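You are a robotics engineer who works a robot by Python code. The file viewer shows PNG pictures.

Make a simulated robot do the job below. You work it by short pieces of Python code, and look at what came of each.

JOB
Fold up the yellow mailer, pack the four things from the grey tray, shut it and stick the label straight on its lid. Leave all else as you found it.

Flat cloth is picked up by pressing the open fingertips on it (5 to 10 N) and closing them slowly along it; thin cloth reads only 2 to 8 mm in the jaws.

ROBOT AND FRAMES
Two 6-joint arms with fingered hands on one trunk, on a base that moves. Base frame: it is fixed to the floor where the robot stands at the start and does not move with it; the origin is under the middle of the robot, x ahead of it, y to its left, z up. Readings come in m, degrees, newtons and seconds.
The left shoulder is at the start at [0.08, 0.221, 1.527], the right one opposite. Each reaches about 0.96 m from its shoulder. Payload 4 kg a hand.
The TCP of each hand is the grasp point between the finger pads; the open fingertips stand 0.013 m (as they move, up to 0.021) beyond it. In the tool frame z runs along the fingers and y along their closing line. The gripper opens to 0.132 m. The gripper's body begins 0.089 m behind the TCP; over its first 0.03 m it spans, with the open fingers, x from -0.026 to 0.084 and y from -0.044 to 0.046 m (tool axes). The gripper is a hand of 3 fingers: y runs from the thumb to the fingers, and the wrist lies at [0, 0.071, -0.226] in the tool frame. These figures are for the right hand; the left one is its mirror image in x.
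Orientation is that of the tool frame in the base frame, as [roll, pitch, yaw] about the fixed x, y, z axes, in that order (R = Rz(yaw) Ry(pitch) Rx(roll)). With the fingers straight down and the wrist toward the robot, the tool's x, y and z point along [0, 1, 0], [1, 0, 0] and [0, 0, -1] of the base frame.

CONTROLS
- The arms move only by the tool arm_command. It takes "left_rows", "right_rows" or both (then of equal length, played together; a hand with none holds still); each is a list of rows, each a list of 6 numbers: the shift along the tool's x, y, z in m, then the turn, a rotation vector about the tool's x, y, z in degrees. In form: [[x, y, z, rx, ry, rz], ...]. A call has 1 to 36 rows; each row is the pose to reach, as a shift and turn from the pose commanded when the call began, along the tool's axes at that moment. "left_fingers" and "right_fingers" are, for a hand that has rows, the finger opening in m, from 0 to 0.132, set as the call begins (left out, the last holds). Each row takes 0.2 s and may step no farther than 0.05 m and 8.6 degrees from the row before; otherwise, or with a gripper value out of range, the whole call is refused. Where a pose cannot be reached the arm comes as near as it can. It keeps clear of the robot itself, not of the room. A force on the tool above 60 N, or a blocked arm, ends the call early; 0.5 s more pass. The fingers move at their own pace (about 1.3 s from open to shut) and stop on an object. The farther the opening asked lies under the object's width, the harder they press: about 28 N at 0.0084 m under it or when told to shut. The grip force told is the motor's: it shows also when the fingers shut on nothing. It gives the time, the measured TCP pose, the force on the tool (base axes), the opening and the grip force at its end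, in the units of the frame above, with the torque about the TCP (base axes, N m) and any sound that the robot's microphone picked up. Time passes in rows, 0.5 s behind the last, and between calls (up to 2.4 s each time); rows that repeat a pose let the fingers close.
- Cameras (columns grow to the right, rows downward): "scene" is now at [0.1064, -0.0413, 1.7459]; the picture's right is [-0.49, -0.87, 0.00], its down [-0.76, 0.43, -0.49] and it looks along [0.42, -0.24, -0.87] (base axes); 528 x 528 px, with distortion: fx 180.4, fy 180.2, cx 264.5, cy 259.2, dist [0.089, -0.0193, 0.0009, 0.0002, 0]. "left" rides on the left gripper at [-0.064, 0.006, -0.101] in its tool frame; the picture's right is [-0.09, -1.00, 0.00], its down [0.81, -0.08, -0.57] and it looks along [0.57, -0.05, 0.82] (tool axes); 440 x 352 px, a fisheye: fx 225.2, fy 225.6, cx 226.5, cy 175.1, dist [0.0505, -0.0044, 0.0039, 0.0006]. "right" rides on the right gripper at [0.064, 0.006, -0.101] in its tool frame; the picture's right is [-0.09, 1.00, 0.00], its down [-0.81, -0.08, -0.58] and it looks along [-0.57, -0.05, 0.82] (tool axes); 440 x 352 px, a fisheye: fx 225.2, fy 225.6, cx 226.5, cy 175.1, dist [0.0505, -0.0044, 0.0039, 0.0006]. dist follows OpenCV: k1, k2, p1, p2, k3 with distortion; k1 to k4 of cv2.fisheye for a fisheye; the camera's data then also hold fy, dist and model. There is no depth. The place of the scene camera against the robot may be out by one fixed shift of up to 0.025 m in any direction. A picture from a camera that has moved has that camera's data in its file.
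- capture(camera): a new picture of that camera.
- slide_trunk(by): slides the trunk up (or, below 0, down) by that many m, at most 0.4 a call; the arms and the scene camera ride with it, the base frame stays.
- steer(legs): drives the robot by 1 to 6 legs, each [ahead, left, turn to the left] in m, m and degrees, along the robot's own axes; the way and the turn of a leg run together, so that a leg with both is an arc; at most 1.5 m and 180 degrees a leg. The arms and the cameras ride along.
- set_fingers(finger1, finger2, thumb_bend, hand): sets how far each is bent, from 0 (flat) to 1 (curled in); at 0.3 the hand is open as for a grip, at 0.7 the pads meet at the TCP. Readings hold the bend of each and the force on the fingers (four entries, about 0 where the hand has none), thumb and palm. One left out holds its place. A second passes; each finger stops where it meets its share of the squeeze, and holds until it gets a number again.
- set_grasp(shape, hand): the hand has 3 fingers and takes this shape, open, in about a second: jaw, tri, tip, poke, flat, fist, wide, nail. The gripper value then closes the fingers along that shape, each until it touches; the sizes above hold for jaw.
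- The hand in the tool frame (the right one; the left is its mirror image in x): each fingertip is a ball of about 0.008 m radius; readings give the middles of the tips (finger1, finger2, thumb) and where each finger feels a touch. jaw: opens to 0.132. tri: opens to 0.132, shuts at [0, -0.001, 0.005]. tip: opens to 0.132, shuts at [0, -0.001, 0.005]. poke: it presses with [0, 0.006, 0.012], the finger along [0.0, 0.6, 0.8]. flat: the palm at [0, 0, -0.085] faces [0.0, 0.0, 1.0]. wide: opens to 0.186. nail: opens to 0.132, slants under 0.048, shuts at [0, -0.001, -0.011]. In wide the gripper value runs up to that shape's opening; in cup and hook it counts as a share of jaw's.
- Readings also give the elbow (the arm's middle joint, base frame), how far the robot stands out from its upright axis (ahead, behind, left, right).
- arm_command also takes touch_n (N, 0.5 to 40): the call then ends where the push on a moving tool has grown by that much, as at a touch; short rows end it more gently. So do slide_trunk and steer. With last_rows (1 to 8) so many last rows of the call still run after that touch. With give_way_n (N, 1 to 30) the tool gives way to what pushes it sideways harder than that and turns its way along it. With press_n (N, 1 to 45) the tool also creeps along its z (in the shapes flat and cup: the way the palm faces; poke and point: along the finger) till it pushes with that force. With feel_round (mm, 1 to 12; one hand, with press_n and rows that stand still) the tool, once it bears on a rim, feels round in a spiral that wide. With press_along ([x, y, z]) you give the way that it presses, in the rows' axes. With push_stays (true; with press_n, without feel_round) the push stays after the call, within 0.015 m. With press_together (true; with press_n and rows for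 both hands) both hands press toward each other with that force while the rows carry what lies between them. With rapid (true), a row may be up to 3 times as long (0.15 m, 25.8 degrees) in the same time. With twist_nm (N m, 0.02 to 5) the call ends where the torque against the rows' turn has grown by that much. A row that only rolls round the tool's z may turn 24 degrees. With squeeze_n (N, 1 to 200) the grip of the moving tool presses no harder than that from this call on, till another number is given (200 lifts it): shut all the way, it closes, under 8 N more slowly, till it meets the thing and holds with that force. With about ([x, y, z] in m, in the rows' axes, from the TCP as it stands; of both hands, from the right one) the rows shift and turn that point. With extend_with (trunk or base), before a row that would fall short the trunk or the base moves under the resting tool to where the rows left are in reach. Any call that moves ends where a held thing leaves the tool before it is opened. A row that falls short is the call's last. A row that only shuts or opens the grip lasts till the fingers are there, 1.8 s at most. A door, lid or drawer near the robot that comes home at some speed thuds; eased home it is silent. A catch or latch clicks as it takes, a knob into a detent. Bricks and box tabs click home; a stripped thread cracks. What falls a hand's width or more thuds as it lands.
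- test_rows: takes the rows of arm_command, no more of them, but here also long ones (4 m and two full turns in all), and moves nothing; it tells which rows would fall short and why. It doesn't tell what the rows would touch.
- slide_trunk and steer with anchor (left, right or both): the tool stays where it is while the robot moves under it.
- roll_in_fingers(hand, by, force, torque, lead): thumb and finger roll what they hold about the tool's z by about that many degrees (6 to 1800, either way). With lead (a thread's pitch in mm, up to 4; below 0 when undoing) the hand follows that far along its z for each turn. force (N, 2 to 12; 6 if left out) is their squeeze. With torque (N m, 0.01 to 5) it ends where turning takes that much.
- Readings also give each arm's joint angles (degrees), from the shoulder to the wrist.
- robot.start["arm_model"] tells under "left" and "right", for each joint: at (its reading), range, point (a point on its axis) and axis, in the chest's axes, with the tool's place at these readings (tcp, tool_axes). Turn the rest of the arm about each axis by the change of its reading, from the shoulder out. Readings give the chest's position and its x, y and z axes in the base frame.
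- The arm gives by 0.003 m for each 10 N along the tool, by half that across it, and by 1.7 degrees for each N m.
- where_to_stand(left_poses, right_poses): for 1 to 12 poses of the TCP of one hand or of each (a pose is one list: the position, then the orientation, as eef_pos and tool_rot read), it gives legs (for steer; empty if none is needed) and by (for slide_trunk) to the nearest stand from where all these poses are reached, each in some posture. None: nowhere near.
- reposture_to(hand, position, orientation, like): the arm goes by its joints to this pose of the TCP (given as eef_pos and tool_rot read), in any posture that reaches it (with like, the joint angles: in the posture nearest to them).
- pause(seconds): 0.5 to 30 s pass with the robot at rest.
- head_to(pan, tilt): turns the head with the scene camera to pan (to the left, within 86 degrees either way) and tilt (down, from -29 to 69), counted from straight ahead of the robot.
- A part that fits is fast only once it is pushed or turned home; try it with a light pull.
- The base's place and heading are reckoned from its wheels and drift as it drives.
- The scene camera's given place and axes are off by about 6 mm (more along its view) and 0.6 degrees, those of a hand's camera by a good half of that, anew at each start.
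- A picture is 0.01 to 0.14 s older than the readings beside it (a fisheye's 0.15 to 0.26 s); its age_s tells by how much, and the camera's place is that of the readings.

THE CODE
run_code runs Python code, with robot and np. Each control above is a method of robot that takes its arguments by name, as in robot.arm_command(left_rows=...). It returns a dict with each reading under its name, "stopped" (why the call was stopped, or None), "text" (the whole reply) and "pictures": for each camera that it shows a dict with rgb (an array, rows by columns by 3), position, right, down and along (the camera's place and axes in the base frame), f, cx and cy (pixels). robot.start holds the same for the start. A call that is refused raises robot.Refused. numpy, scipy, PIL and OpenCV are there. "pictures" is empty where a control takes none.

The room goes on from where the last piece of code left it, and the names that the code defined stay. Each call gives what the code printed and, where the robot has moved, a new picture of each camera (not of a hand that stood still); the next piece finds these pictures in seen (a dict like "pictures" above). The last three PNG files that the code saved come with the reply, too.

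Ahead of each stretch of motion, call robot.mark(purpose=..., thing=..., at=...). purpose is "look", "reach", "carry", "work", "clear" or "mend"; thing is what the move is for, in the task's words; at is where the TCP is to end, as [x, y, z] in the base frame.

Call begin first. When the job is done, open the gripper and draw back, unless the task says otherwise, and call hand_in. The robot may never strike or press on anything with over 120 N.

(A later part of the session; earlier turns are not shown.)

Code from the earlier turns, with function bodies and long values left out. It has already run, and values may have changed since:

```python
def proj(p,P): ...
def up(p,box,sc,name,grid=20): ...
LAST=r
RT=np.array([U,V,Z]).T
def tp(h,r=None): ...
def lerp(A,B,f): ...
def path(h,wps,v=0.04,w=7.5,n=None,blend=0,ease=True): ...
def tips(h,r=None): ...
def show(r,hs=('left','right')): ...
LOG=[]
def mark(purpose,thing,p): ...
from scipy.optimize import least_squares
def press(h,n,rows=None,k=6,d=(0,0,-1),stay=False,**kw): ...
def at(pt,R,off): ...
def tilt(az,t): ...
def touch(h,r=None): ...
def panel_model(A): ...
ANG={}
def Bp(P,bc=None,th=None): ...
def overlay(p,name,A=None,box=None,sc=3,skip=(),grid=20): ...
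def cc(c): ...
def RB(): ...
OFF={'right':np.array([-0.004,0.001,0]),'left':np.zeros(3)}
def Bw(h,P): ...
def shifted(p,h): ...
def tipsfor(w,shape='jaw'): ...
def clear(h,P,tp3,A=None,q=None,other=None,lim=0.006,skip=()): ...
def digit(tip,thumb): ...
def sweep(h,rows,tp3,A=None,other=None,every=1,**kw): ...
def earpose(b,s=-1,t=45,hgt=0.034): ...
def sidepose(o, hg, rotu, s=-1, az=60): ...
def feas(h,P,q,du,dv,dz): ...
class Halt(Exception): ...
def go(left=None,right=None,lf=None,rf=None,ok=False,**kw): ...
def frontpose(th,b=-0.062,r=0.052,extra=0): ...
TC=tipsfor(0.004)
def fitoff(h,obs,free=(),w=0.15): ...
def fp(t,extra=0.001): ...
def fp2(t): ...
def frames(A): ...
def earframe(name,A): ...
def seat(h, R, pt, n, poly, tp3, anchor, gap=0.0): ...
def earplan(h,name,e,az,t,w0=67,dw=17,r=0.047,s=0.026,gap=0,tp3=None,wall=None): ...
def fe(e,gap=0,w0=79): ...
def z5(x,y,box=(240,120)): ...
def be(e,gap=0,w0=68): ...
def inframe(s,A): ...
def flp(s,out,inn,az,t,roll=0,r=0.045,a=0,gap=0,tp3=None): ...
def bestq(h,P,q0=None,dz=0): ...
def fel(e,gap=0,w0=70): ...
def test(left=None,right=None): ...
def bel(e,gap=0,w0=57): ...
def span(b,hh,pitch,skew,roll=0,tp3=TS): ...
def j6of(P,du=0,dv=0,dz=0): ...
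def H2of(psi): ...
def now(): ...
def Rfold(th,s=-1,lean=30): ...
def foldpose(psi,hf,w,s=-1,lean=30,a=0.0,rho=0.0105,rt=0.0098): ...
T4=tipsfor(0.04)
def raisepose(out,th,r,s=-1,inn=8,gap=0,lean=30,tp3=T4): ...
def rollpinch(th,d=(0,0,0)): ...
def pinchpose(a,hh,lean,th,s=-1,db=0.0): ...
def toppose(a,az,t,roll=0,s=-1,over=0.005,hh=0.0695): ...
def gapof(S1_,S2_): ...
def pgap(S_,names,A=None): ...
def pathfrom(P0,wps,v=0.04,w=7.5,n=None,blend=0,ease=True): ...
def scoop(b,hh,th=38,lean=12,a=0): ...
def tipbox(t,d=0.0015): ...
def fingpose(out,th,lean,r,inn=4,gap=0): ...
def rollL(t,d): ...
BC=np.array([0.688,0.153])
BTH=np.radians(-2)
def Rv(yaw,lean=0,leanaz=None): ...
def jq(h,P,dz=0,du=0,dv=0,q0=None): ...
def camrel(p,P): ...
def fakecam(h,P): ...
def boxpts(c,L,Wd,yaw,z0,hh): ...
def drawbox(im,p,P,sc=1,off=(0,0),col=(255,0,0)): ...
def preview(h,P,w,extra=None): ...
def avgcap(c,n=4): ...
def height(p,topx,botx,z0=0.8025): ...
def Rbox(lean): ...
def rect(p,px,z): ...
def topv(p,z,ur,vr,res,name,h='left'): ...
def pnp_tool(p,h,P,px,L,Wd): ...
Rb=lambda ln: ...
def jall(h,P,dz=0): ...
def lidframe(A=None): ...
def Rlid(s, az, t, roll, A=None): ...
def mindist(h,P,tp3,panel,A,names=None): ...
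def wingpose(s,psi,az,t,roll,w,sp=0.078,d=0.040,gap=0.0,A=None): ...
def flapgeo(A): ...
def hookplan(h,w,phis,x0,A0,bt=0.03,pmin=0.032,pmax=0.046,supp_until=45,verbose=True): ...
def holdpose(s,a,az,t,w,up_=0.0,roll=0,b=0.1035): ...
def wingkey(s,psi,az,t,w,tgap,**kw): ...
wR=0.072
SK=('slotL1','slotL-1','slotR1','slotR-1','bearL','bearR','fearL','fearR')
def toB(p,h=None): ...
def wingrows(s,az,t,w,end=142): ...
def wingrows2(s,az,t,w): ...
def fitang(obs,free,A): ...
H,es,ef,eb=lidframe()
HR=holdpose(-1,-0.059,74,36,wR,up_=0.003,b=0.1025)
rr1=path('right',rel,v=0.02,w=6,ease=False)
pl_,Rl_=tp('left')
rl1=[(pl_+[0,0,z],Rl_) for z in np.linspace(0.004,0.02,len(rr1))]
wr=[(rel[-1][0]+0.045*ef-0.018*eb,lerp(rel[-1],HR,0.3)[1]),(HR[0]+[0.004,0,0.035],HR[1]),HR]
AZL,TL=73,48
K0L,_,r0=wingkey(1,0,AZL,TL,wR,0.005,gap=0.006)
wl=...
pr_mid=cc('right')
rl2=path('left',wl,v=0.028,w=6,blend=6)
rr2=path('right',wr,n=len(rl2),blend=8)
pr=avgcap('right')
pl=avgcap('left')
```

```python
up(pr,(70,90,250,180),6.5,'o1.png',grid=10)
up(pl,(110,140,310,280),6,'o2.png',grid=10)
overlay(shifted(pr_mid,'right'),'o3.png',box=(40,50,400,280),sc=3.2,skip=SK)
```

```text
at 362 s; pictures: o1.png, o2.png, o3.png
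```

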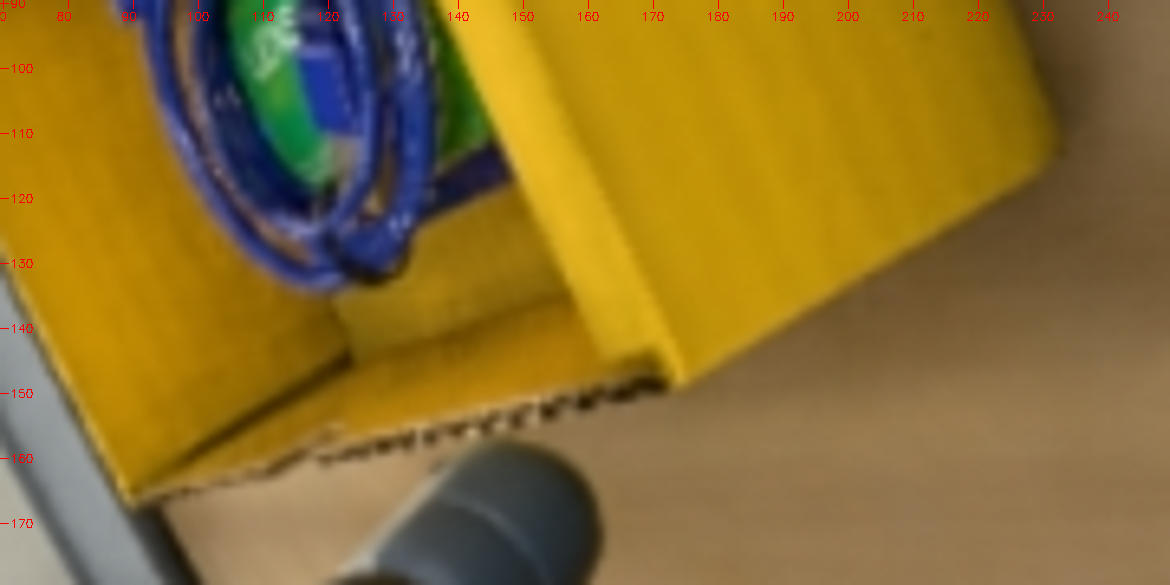

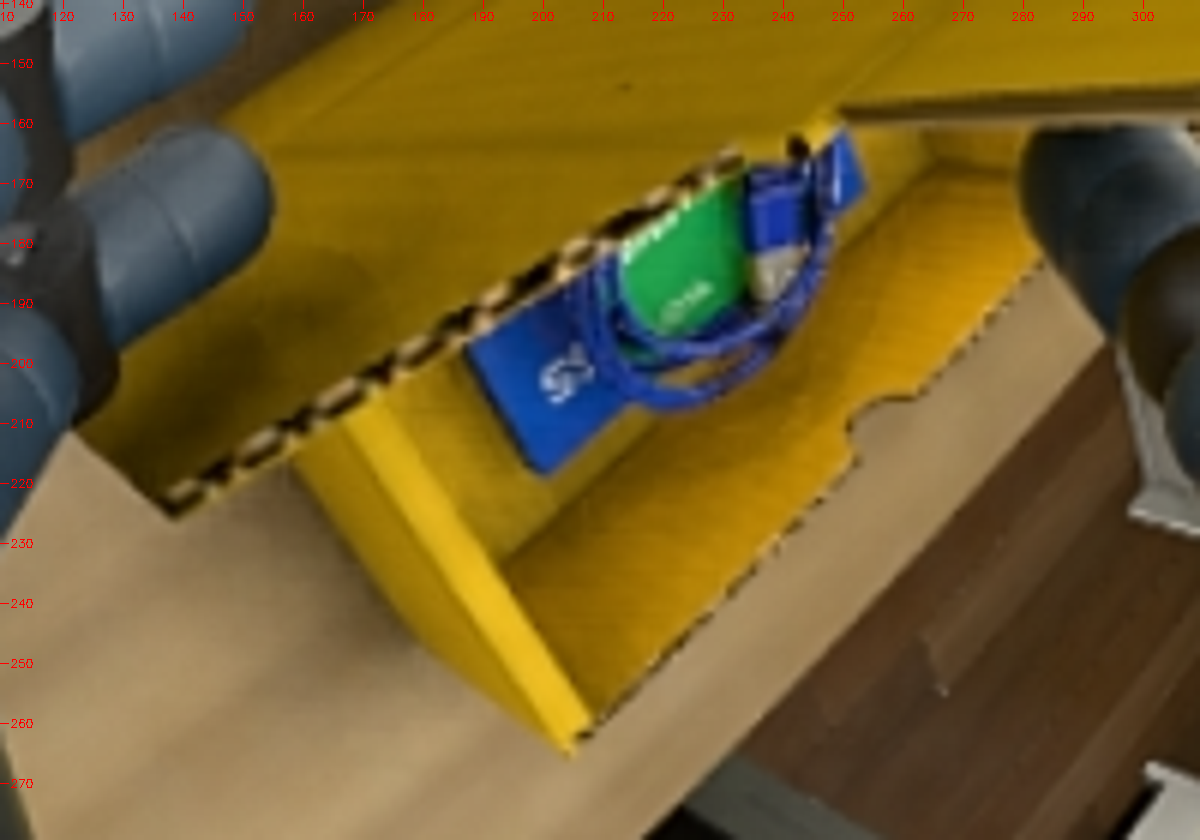

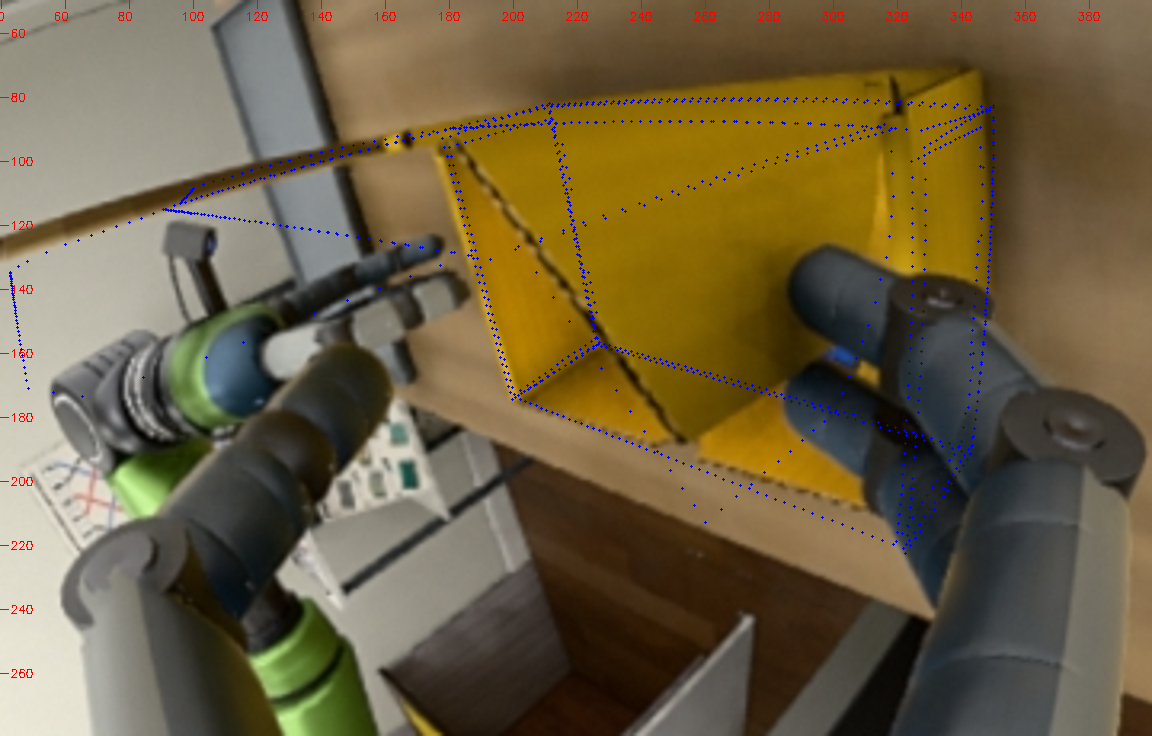

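```python
def fitbox(obs,free=(),A=None,pw=0.01,apply=True):
    # obs: (pic, hand, point(3) in box frame or (panel,vertex), pixel)
    global BC,BTH
    A=dict(ANG if A is None else A)
    def f(x):
        a=dict(A); a.update(dict(zip(free,x[3:]))); M=panel_model(a); out=[]
        for p,h,pt,px in obs:
            if isinstance(pt[0],str): P=M[pt[0]][list(pt[1])].mean(0) if isinstance(pt[1],tuple) else M[pt[0]][pt[1]]
            else: P=np.array(pt,float)
            out+=list(proj(p,(Bp(P,BC+x[:2]*1e-3,BTH+np.radians(x[2]))+(OFF[h] if h else 0))@RT.T)[0]-px)
        return np.r_[out,pw*x[:3],0.002*(x[3:]-[A.get(k,0) for k in free])]
    o=least_squares(f,np.r_[0,0,0,[A.get(k,0) for k in free]])
    new={k:round(float(v),1) for k,v in zip(free,o.x[3:])}
    print('d',o.x[:3].round(2),new,'res',o.fun[:2*len(obs)].round(1).tolist())
    if apply: BC=BC+o.x[:2]*1e-3; BTH+=np.radians(o.x[2]); ANG.update(new)
obs=[(pr,'right',(-0.068,-0.1083,-0.0015),(232.5,114)),(pr,'right',(-0.068,-0.1075,0.063),(174.8,149.3)),(pr,'right',(-0.0675,0.1045,0.0622),(89.5,166.8)),(pr,'right',(-0.0665,0.0995,0),(124,145.5)),
     (pl,'left',(-0.068,0.1075,0.063),(204.5,265.5)),(pl,'left',(-0.068,0.1083,-0.0015),(179,247)),(pl,'left',(-0.0665,-0.0995,0),(265,168)),(pl,'left',('wingL',6),(138.5,225.5)),
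     (pr_mid,'right',(0.068,-0.1083,-0.0015),(345.5,71.5)),(pr_mid,'right',('wingR',6),(253,187)),(pr_mid,'right',('lid',2),(167,93))]
fitbox(obs,('back','wingR'))
print(BC,np.degrees(BTH))
overlay(shifted(pr_mid,'right'),'o3.png',box=(40,50,400,280),sc=3.2,skip=SK)
overlay(shifted(pr,'right'),'o1.png',box=(0,0,260,200),sc=4.2,skip=SK)
overlay(shifted(pl,'left'),'o2.png',box=(100,40,430,280),sc=3.5,skip=SK)
print([toB(t,'right').round(4).tolist() for t in tips('right')])
print(clear('left',tp('left'),np.array(LAST['left_fingertips']),lim=0.015))
```

```text
d [5.25 2.2  3.47] {'back': 83.3, 'wingR': 71.7} res [-0.6, -0.7, -4.6, -0.0, -0.3, -0.1, 1.5, -0.4, 2.3, 1.5, 1.6, 1.5, 0.6, 1.9, -1.7, 1.3, 0.6, -0.6, -0.0, -0.3, 6.2, -1.1]
[0.6971 0.1572] 1.2431276665183253
[[-0.083, -0.1735, 0.0275], [-0.106, -0.1657, 0.0276], [-0.0705, -0.1015, 0.0798]]
{'thm-lid': 15, 'tht-lid': 12, 'thm-flap': 13, 'tht-flap': 12, 'f2m-wingL': 5, 'f2t-wingL': 5}
at 362 s; pictures: o3.png, o1.png, o2.png
```

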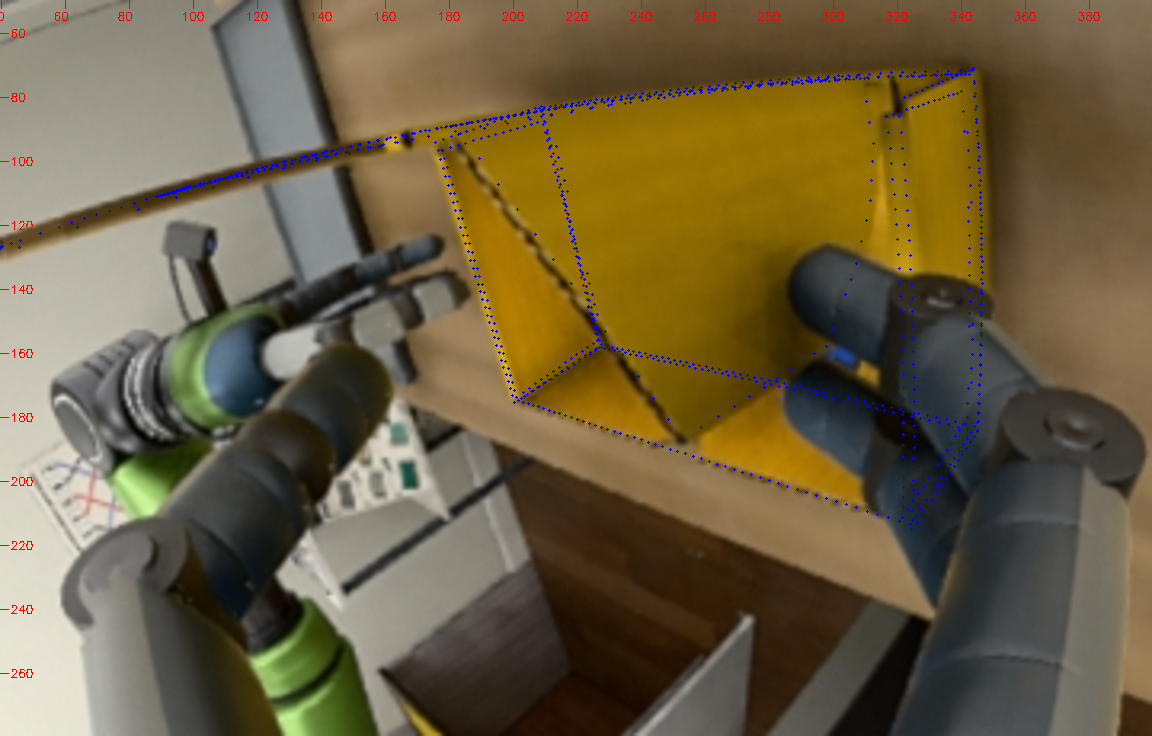

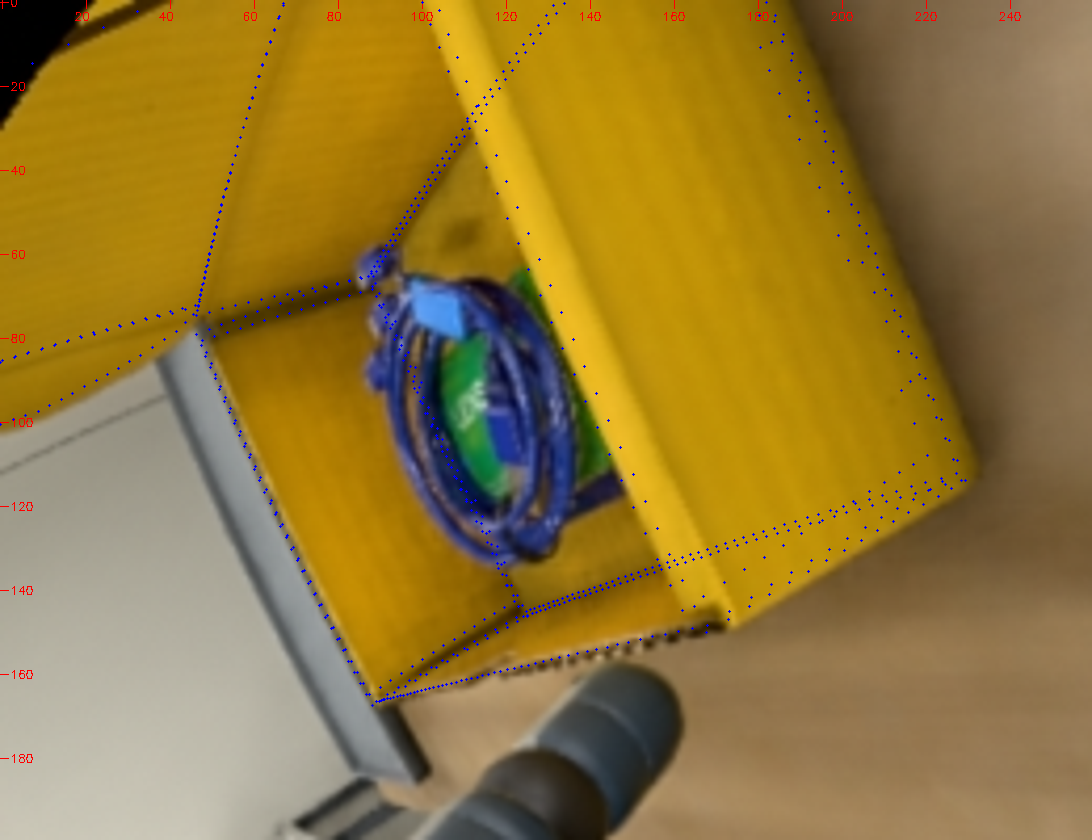

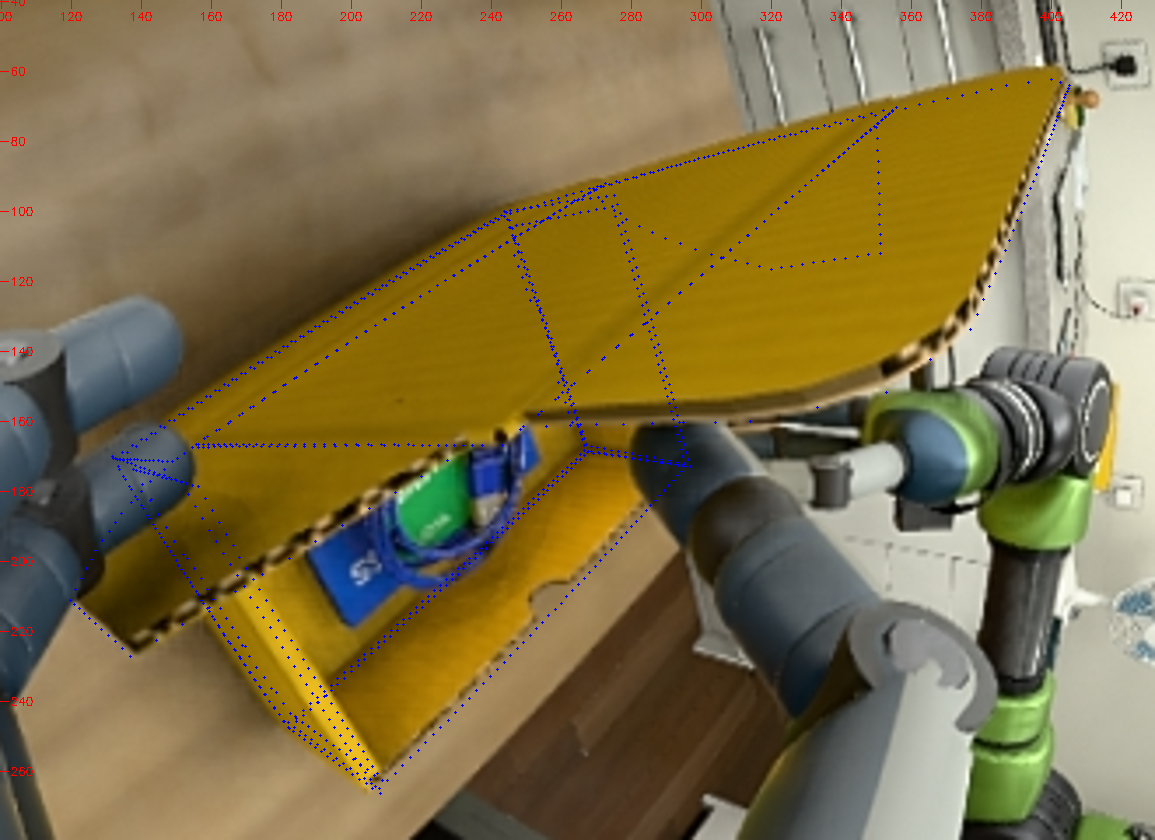

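```python
HR=holdpose(-1,-0.058,72,36,wR,up_=-0.001,b=0.1042)
mark('work','yellow mailer (hold it down)',HR[0]-[0,0,0.009])
go(right=path('right',[HR],v=0.01,ease=False))
print([toB(t,'right').round(4).tolist() for t in tips('right')])
r=press('right',26,k=8,stay=True)
print(touch('right'),[toB(t,'right').round(4).tolist() for t in tips('right')])
```

```text
t 362.5 stopped: None
  > right joints allow a turn about the tool's z of: [70.0, -40.0]
  right p [0.6301 0.0144 0.8558] z [ 0.17  0.56 -0.81] y [-0.23 -0.78 -0.59] F [-0.3 -0.4  0.3] w 0.0717 ff [0.0, 0.0, 0.1, 0.0, 0.0, 0.0] q [ 14.   1.  90.  76. -89.  90.]
     tips [[0.6329, -0.0203, 0.8258], [0.6095, -0.0136, 0.826], [0.6418, 0.0519, 0.8786]]
[[-0.0681, -0.1761, 0.0223], [-0.0913, -0.1689, 0.0225], [-0.0576, -0.1041, 0.0751]]
t 364.8 stopped: None
  > right joints allow a turn about the tool's z of: [70.0, -50.0]
  right p [0.6294 0.0123 0.834 ] z [ 0.17  0.55 -0.82] y [-0.24 -0.78 -0.58] F [-4.  -2.5 18.9] w 0.0671 ff [8.8, 9.5, 0.0, 0.0, 1.2, 0.0] q [ 14.   1.  86.  75. -88.  87.]
     tips [[0.6319, -0.0202, 0.8078], [0.6096, -0.0119, 0.8089], [0.6412, 0.05, 0.8564]]
[([0.6328, -0.015, 0.8], [0.0111, 0.0402, 0.0132]), ([0.6105, -0.0083, 0.7997], [-0.0122, 0.0404, 0.0134]), ([0.639, 0.04, 0.8647], [0.0012, -0.0417, -0.008])] [[-0.0691, -0.176, 0.0043], [-0.0912, -0.1672, 0.0054], [-0.0582, -0.106, 0.0529]]
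at 365 s; pictures: scene, right
```

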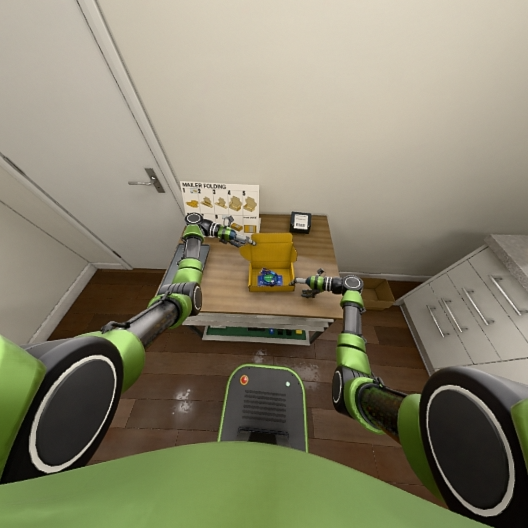

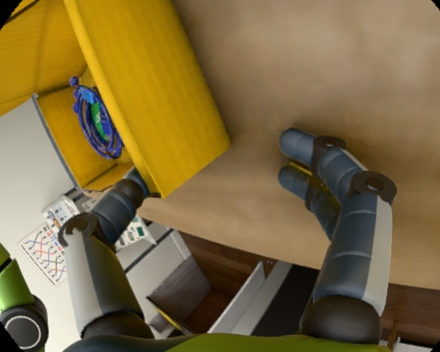

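```python
pr=avgcap('right'); pl=avgcap('left')
overlay(shifted(pr,'right'),'o1.png',box=(0,0,260,230),sc=4.2,skip=SK)
overlay(shifted(pl,'left'),'o2.png',box=(100,40,430,280),sc=3.5,skip=SK)
show(LAST,['left'])
```

```text
t 364.8 stopped: None
  > right joints allow a turn about the tool's z of: [70.0, -50.0]
  left p [0.7818 0.258  0.9763] z [ 0.13 -0.72 -0.68] y [ 0.43  0.66 -0.61] F [-0.  -0.5 -0.2] w 0.0711 ff [0.0, 0.1, 0.0, 0.1, 0.0, 0.1] q [  11.   32.   60.   83. -110.   66.]
     tips [[0.812, 0.2808, 0.9502], [0.79, 0.286, 0.941], [0.7626, 0.2247, 1.0011]]
at 365 s; pictures: o1.png, o2.png
```

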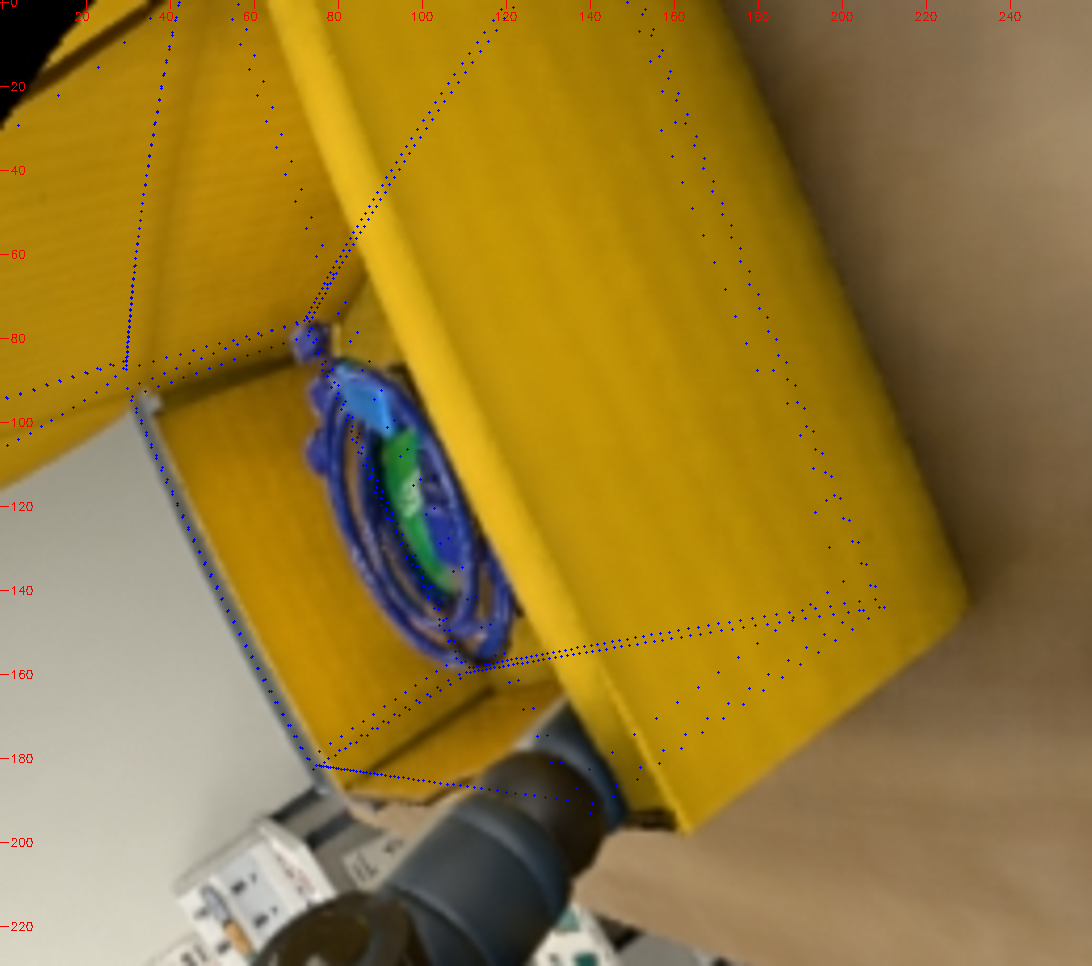

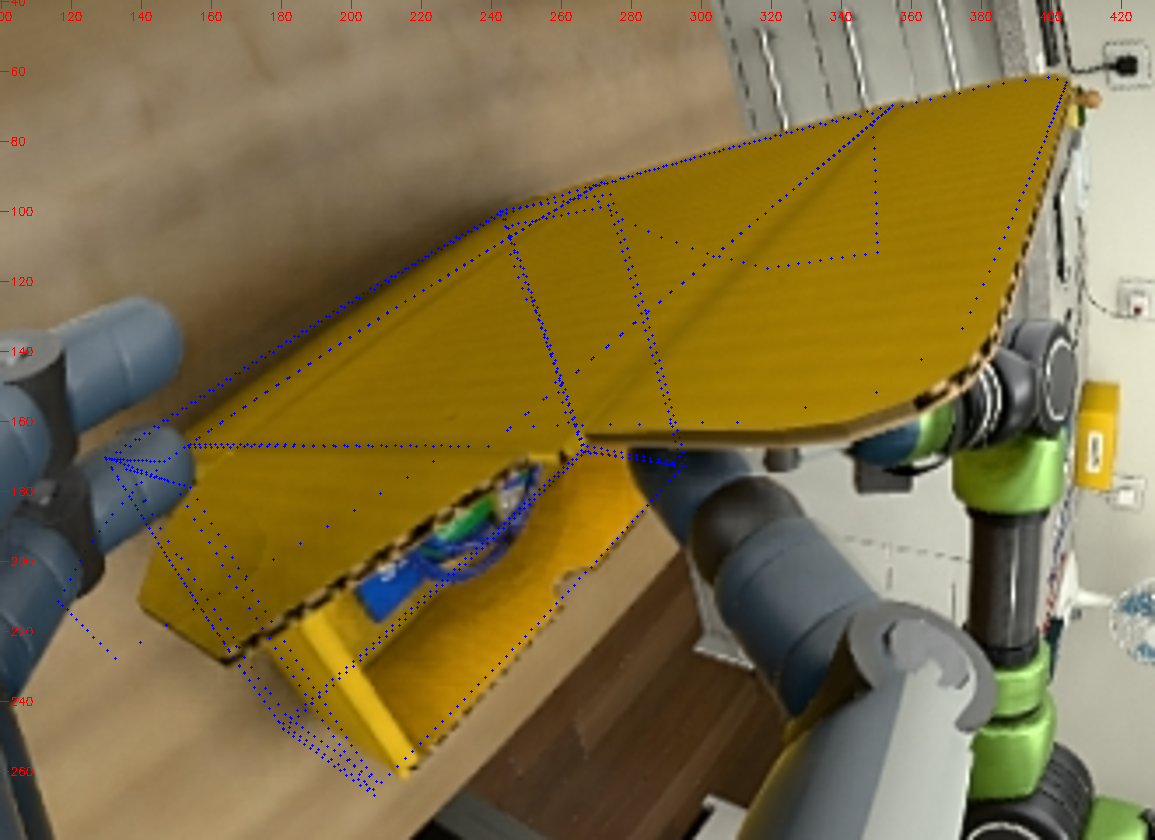

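```python
obs=[(pr,'right',(-0.068,-0.1083,-0.0015),(230.5,144)),(pr,'right',(-0.0675,0.1045,0.0622),(81.5,187.5)),(pr,'right',(-0.0665,0.0995,0),(118,163.5)),
     (pl,'left',(-0.068,0.1075,0.063),(215.5,262)),(pl,'left',('wingL',6),(165,229)),(pl,'left',('wingL',5),(139.5,212.5)),(pl,'left',('lid',3),(261,170))]
fitbox(obs,('back',))
print(BC,np.degrees(BTH))
overlay(shifted(pr,'right'),'o1.png',box=(0,0,260,230),sc=4.2,skip=SK)
overlay(shifted(pl,'left'),'o2.png',box=(100,40,430,280),sc=3.5,skip=SK)
print([toB(t,'right').round(4).tolist() for t in tips('right')])
print(TC,T4)
J=digit(T4[0],False); print(J.round(4), np.degrees(np.arctan2(*(J[-1]-J[-2])[1:])))
for az,t,a,over in ((75,48,-0.033,0.0),(75,48,-0.038,0.0),(70,50,-0.038,0.0),(75,48,-0.038,-0.003)):
    P=toppose(a,az,t,0,-1 if False else 1,over,hh=0.0635) if False else None
def rodhold(s,a,az,t,up_=0.0,b=0.0995):
    h='left' if s>0 else 'right'; R=RB()@tilt(-s*az,t)
    return at(Bw(h,[a,s*b,0.0635+0.0095+up_]),R,T4[:2].mean(0))
for a in (-0.033,-0.04):
  for az,t in ((80,46),(70,46)):
    P=rodhold(-1,a,az,t); print(a,az,t,jq('right',P),clear('right',P,T4,lim=0.006))
    print('    ',[clear('right',P,T4,dict(ANG,back=91,lid=l,wingR=78,flap=100),lim=0.012,skip=('outR','inR','fearR','bearR','table','front')) for l in (10,20,25,30)])
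```

```text
d [ -4.8  -15.07   1.6 ] {'back': 84.1} res [0.5, 0.1, -1.1, -0.1, 0.3, -0.4, 1.4, -0.0, -1.1, -0.4, 0.2, -0.2, 0.3, 0.9]
[0.6923 0.1422] 2.8401311616121268
[[-0.0684, -0.1591, 0.0043], [-0.0903, -0.1498, 0.0054], [-0.0556, -0.0895, 0.0529]]
[[ 0.012   0.0103  0.005 ]
 [-0.012   0.0103  0.005 ]
 [ 0.     -0.0108  0.004 ]] [[ 0.012   0.0283  0.005 ]
 [-0.012   0.0283  0.005 ]
 [ 0.     -0.0288  0.004 ]]
[[ 0.012   0.029  -0.0875]
 [ 0.012   0.0527 -0.0446]
 [ 0.012   0.0424 -0.0138]
 [ 0.012   0.0283  0.005 ]] -36.723213370710674
-0.033 80 46 [  9.  10.  79.  86. -94.  89.] {'f2m-fearR': 6, 'f1m-outR': 0, 'f1t-outR': 1, 'f2m-outR': 0, 'f2t-outR': 3, 'f1m-inR': 1, 'f1t-inR': 0, 'f2m-inR': 0, 'f2t-inR': 1}
     [{'thp-flap': 11, 'thm-flap': 10}, {'thp-flap': 5, 'thm-flap': -9}, {'thp-flap': 7, 'thm-flap': -9, 'f1m-wingR': 12}, {'thp-flap': 7, 'thm-flap': -9, 'f1m-wingR': 6, 'f1t-wingR': 7}]
-0.033 70 46 [  9.   5.  86.  86. -84.  91.] {'f2m-fearR': 6, 'f1m-outR': 1, 'f1t-outR': 0, 'f2m-outR': 1, 'f2t-outR': 5, 'f1m-inR': 2, 'f1t-inR': 0, 'f2m-inR': 0, 'f2t-inR': 2}
     [{'thp-flap': 9, 'thm-flap': 6}, {'thp-flap': 3, 'thm-flap': -8}, {'thp-flap': 5, 'thm-flap': -9}, {'thp-flap': 6, 'thm-flap': -8, 'f1m-wingR': 7, 'f1t-wingR': 7}]
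-0.04 80 46 [ 10.   9.  81.  86. -94.  90.] {'f2m-fearR': 5, 'f1m-outR': 0, 'f1t-outR': 1, 'f2m-outR': 0, 'f2t-outR': 3, 'f1m-inR': 1, 'f1t-inR': 0, 'f2m-inR': 0, 'f2t-inR': 1}
     [{}, {'thp-flap': 9, 'thm-flap': -2}, {'thp-flap': 11, 'thm-flap': -8}, {'thm-flap': -9, 'tht-flap': 11, 'f1m-wingR': 12}]
-0.04 70 46 [ 10.   4.  87.  86. -84.  92.] {'f2m-fearR': 6, 'f1m-outR': 1, 'f1t-outR': 0, 'f2m-outR': 1, 'f2t-outR': 5, 'f1m-inR': 2, 'f1t-inR': 0, 'f2m-inR': 0, 'f2t-inR': 2}
     [{}, {'thp-flap': 7, 'thm-flap': -6}, {'thp-flap': 9, 'thm-flap': -10}, {'thp-flap': 10, 'thm-flap': -8}]
at 365 s; pictures: o1.png, o2.png
```

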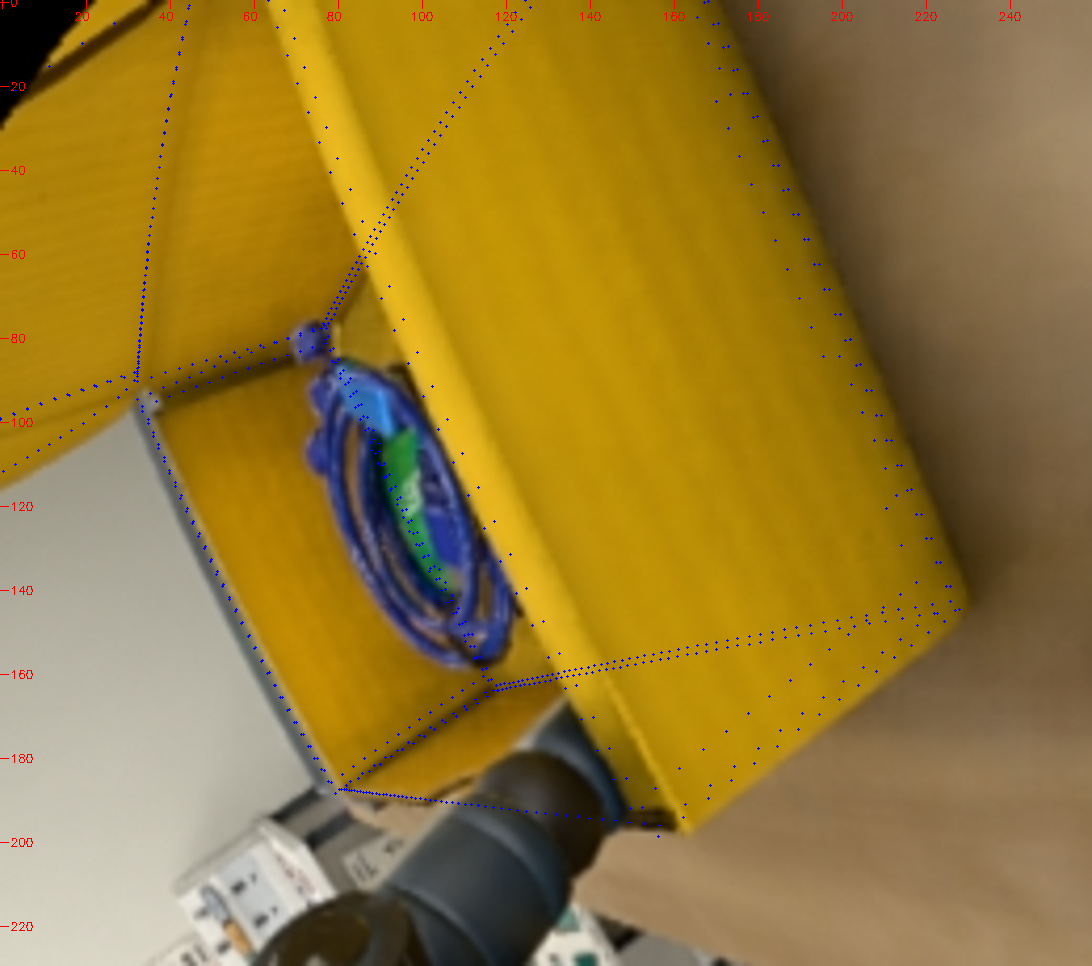

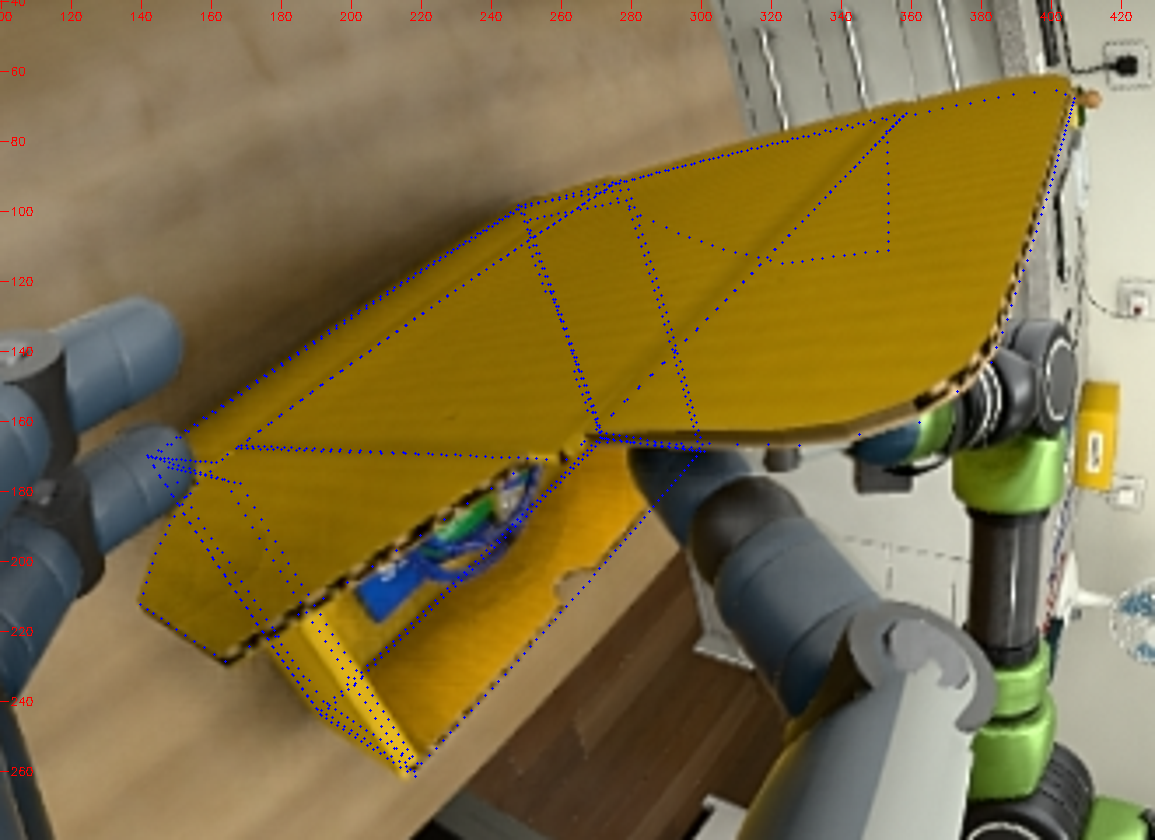

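```python
J=digit(TC[0],False); print(J.round(4), np.degrees(np.arctan2(*(J[-1]-J[-2])[1:])))
def rodhold(s,a,az,t,up_=0.0,b=0.1015):
    h='left' if s>0 else 'right'; R=RB()@tilt(-s*az,t)
    return at(Bw(h,[a,s*b,0.0635+0.0095+up_]),R,TC[:2].mean(0))
for a in (-0.028,-0.036):
  for az,t in ((80,42),(80,48)):
    P=rodhold(-1,a,az,t); print(a,az,t,jq('right',P),clear('right',P,TC,lim=0.006))
    print('    ',[clear('right',P,TC,dict(ANG,back=91,lid=l,wingR=78,flap=100),lim=0.012,skip=('outR','inR','fearR','bearR','table','front')) for l in (10,20,25,30)])
# earlier rod presses on the wall, for reference
for r_ in LOG:
    for h in ('left','right'):
        if h+'_wrist_force' in r_ and r_[h+'_wrist_force'][2]>14 and r_[h+'_gripper_width']<0.012 and 0.87<r_[h+'_eef_pos'][2]<0.90:
            print(r_['clock'],h,tp(h,r_)[0].round(3),tp(h,r_)[1][:,2].round(2),(RT.T@np.array(r_[h+'_wrist_force'])).round(1),r_[h+'_finger forces'],r_.get(h+'_touch'))
```

```text
[[ 0.012   0.029  -0.0875]
 [ 0.012   0.0422 -0.0403]
 [ 0.012   0.0269 -0.0117]
 [ 0.012   0.0103  0.005 ]] -44.82867941885247
-0.028 80 42 [ 10.  11.  78.  82. -95.  89.] {'f2m-fearR': 6, 'f1m-outR': 0, 'f1t-outR': 0, 'f2m-outR': 0, 'f2t-outR': 2, 'f1m-inR': 2, 'f1t-inR': 0, 'f2m-inR': 0, 'f2t-inR': 0}
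     [{'thp-wingR': 11}, {'thp-flap': 2, 'thm-flap': 4, 'thp-wingR': 2, 'thm-wingR': 5}, {'thp-flap': -3, 'thm-flap': -3, 'f1m-wingR': 9, 'thp-wingR': 1, 'thm-wingR': 4, 'f1t-wingR': 9}, {'thp-flap': -7, 'thm-flap': -7, 'f1m-wingR': 3, 'thp-wingR': 0, 'thm-wingR': 2, 'f1t-wingR': 3}]
-0.028 80 48 [ 12.  12.  74.  88. -96.  85.] {'f2m-fearR': 5, 'f1m-outR': 0, 'f1t-outR': 0, 'f2m-outR': -1, 'f2t-outR': 2, 'f1m-inR': 1, 'f1t-inR': 0, 'f2m-inR': -1, 'f2t-inR': 0}
     [{'thp-wingR': 12}, {'thp-flap': 9, 'thm-flap': 8, 'thp-wingR': -1, 'thm-wingR': 0}, {'thp-flap': 4, 'thm-flap': 2, 'f1m-wingR': 9, 'thp-wingR': 0, 'thm-wingR': -1, 'f1t-wingR': 9}, {'thp-flap': 0, 'thm-flap': -2, 'f1m-wingR': 3, 'thp-wingR': 0, 'thm-wingR': -3, 'f1t-wingR': 3, 'tht-wingR': 12}]
-0.036 80 42 [ 10.  10.  80.  82. -95.  89.] {'f2m-fearR': 5, 'f1m-outR': 0, 'f1t-outR': 0, 'f2m-outR': 0, 'f2t-outR': 2, 'f1m-inR': 2, 'f1t-inR': 0, 'f2m-inR': 0, 'f2t-inR': 0}
     [{}, {'thp-flap': 7, 'thm-flap': 8, 'thp-wingR': 7, 'thm-wingR': 10}, {'thp-flap': 0, 'thm-flap': -2, 'thp-wingR': 7, 'thm-wingR': 7}, {'thp-flap': -3, 'thm-flap': -6, 'f1m-wingR': 9, 'thp-wingR': 6, 'thm-wingR': 5, 'f1t-wingR': 9}]
-0.036 80 48 [ 12.  11.  75.  88. -96.  86.] {'f2m-fearR': 5, 'f1m-outR': 0, 'f1t-outR': 0, 'f2m-outR': -1, 'f2t-outR': 2, 'f1m-inR': 1, 'f1t-inR': 0, 'f2m-inR': -1, 'f2t-inR': 0}
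     [{}, {'thm-flap': 12, 'thp-wingR': 6, 'thm-wingR': 7}, {'thp-flap': 7, 'thm-flap': 4, 'thp-wingR': 6, 'thm-wingR': 2}, {'thp-flap': 4, 'thm-flap': 0, 'f1m-wingR': 9, 'thp-wingR': 7, 'thm-wingR': 1, 'f1t-wingR': 9}]
222.1 left [ 0.646 -0.182  0.881] [ 0.42 -0.53 -0.74] [-3.8  2.7 19.7] [1.7, 17.5, 0.0, 0.0, 0.1, 0.0] [[-0.0075, 0.0089, 0.0137], [0.0122, 0.0189, 0.0029], None]
261.9 right [0.66  0.034 0.882] [ 0.49  0.46 -0.74] [-4.9 -2.2 19.7] [5.1, 15.2, 0.0, 0.1, 0.0, 0.0] [[0.0075, 0.0099, 0.0132], [-0.0117, 0.0209, 0.0017], None]
at 365 s; pictures: none, as the robot has not moved
```

```python
p,R=tp('right')
mark('mend','yellow mailer (hold it down)',rodhold(-1,-0.036,82,47)[0])
r=go(right=[(p+[0,0.001,z],R) for z in (0.008,0.025,0.046)],ok=True)
HR=rodhold(-1,-0.037,82,47,up_=0.006)
p,R=tp('right')
rr=[(p+[0.004,-0.002,0.004],lerp((p,R),HR,0.15)[1]),(p+[0.012,-0.002,0.010],lerp((p,R),HR,0.45)[1]),(p+[0.022,0.0,0.014],lerp((p,R),HR,0.75)[1]),(HR[0]+[-0.002,-0.008,0.006],HR[1]),(HR[0]+[0,-0.001,0.002],HR[1]),HR]
for P,w in zip(rr,(0.07,0.05,0.03,0.012,0.004,0.004)): print(P[0].round(3),clear('right',P,tipsfor(w),lim=0.008))
r=go(right=rr,rf=0.004)
print([toB(t,'right').round(4).tolist() for t in tips('right')])
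```

```text
t 366.1 stopped: None
  > right joints allow a turn about the tool's z of: [70.0, -40.0]
  right p [0.6272 0.0112 0.8797] z [ 0.17  0.56 -0.81] y [-0.23 -0.77 -0.59] F [ 0.8  0.1 -0.3] w 0.0727 ff [0.0, 0.1, 0.1, 0.0, 0.1, 0.1] q [ 14.   0.  94.  76. -90.  94.]
     tips [[0.629, -0.0246, 0.8486], [0.6054, -0.0169, 0.8495], [0.6388, 0.0489, 0.9025]]
[0.631 0.009 0.884] {}
[0.639 0.009 0.89 ] {}
[0.649 0.011 0.894] {}
[0.659 0.034 0.899] {}
[0.661 0.041 0.895] {'f1m-outR': 8, 'f2m-outR': 7, 'f2m-inR': 8}
[0.661 0.042 0.893] {'f1m-outR': 5, 'f1t-outR': 6, 'f2m-outR': 5, 'f2t-outR': 7, 'f1m-inR': 6, 'f1t-inR': 6, 'f2m-inR': 5, 'f2t-inR': 6}
t 368.0 stopped: None
  > right joints allow a turn about the tool's z of: [80.0, -30.0]
  right p [0.6621 0.0438 0.8944] z [ 0.07  0.73 -0.68] y [-0.06 -0.68 -0.73] F [-0.8 -0.7  1.6] w 0.0294 ff [0.0, 2.4, 0.1, 0.0, 0.1, 0.1] q [ 11.  11.  77.  87. -98.  87.]
     tips [[0.6728, 0.0314, 0.8755], [0.6485, 0.0287, 0.8719], [0.6639, 0.0601, 0.9072]]
[[-0.025, -0.1097, 0.072], [-0.0494, -0.1112, 0.0684], [-0.0324, -0.0805, 0.1037]]
at 368 s; pictures: scene, right
```

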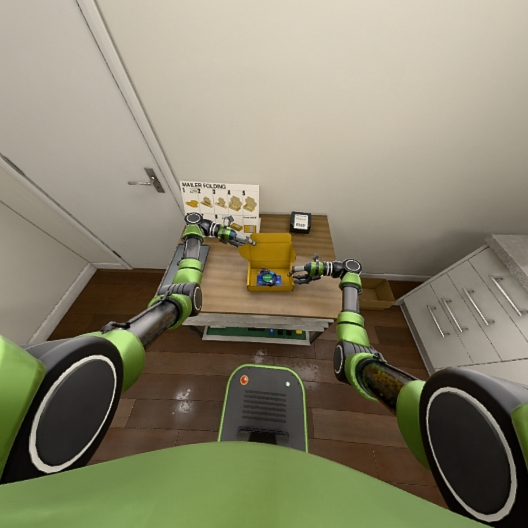

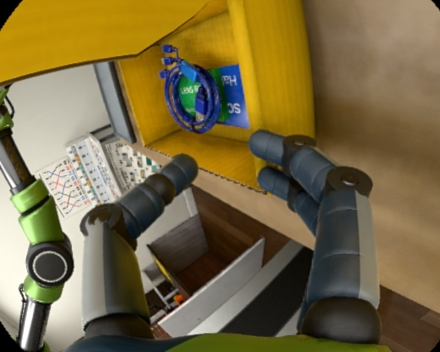

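```python
pr=avgcap('right',2); pl=avgcap('left',2)
overlay(shifted(pr,'right'),'o1.png',box=(60,0,360,260),sc=3.6,skip=SK)
overlay(shifted(pl,'left'),'o2.png',box=(100,40,430,280),sc=3.5,skip=SK)
```

```text
at 370 s; pictures: o1.png, o2.png
```

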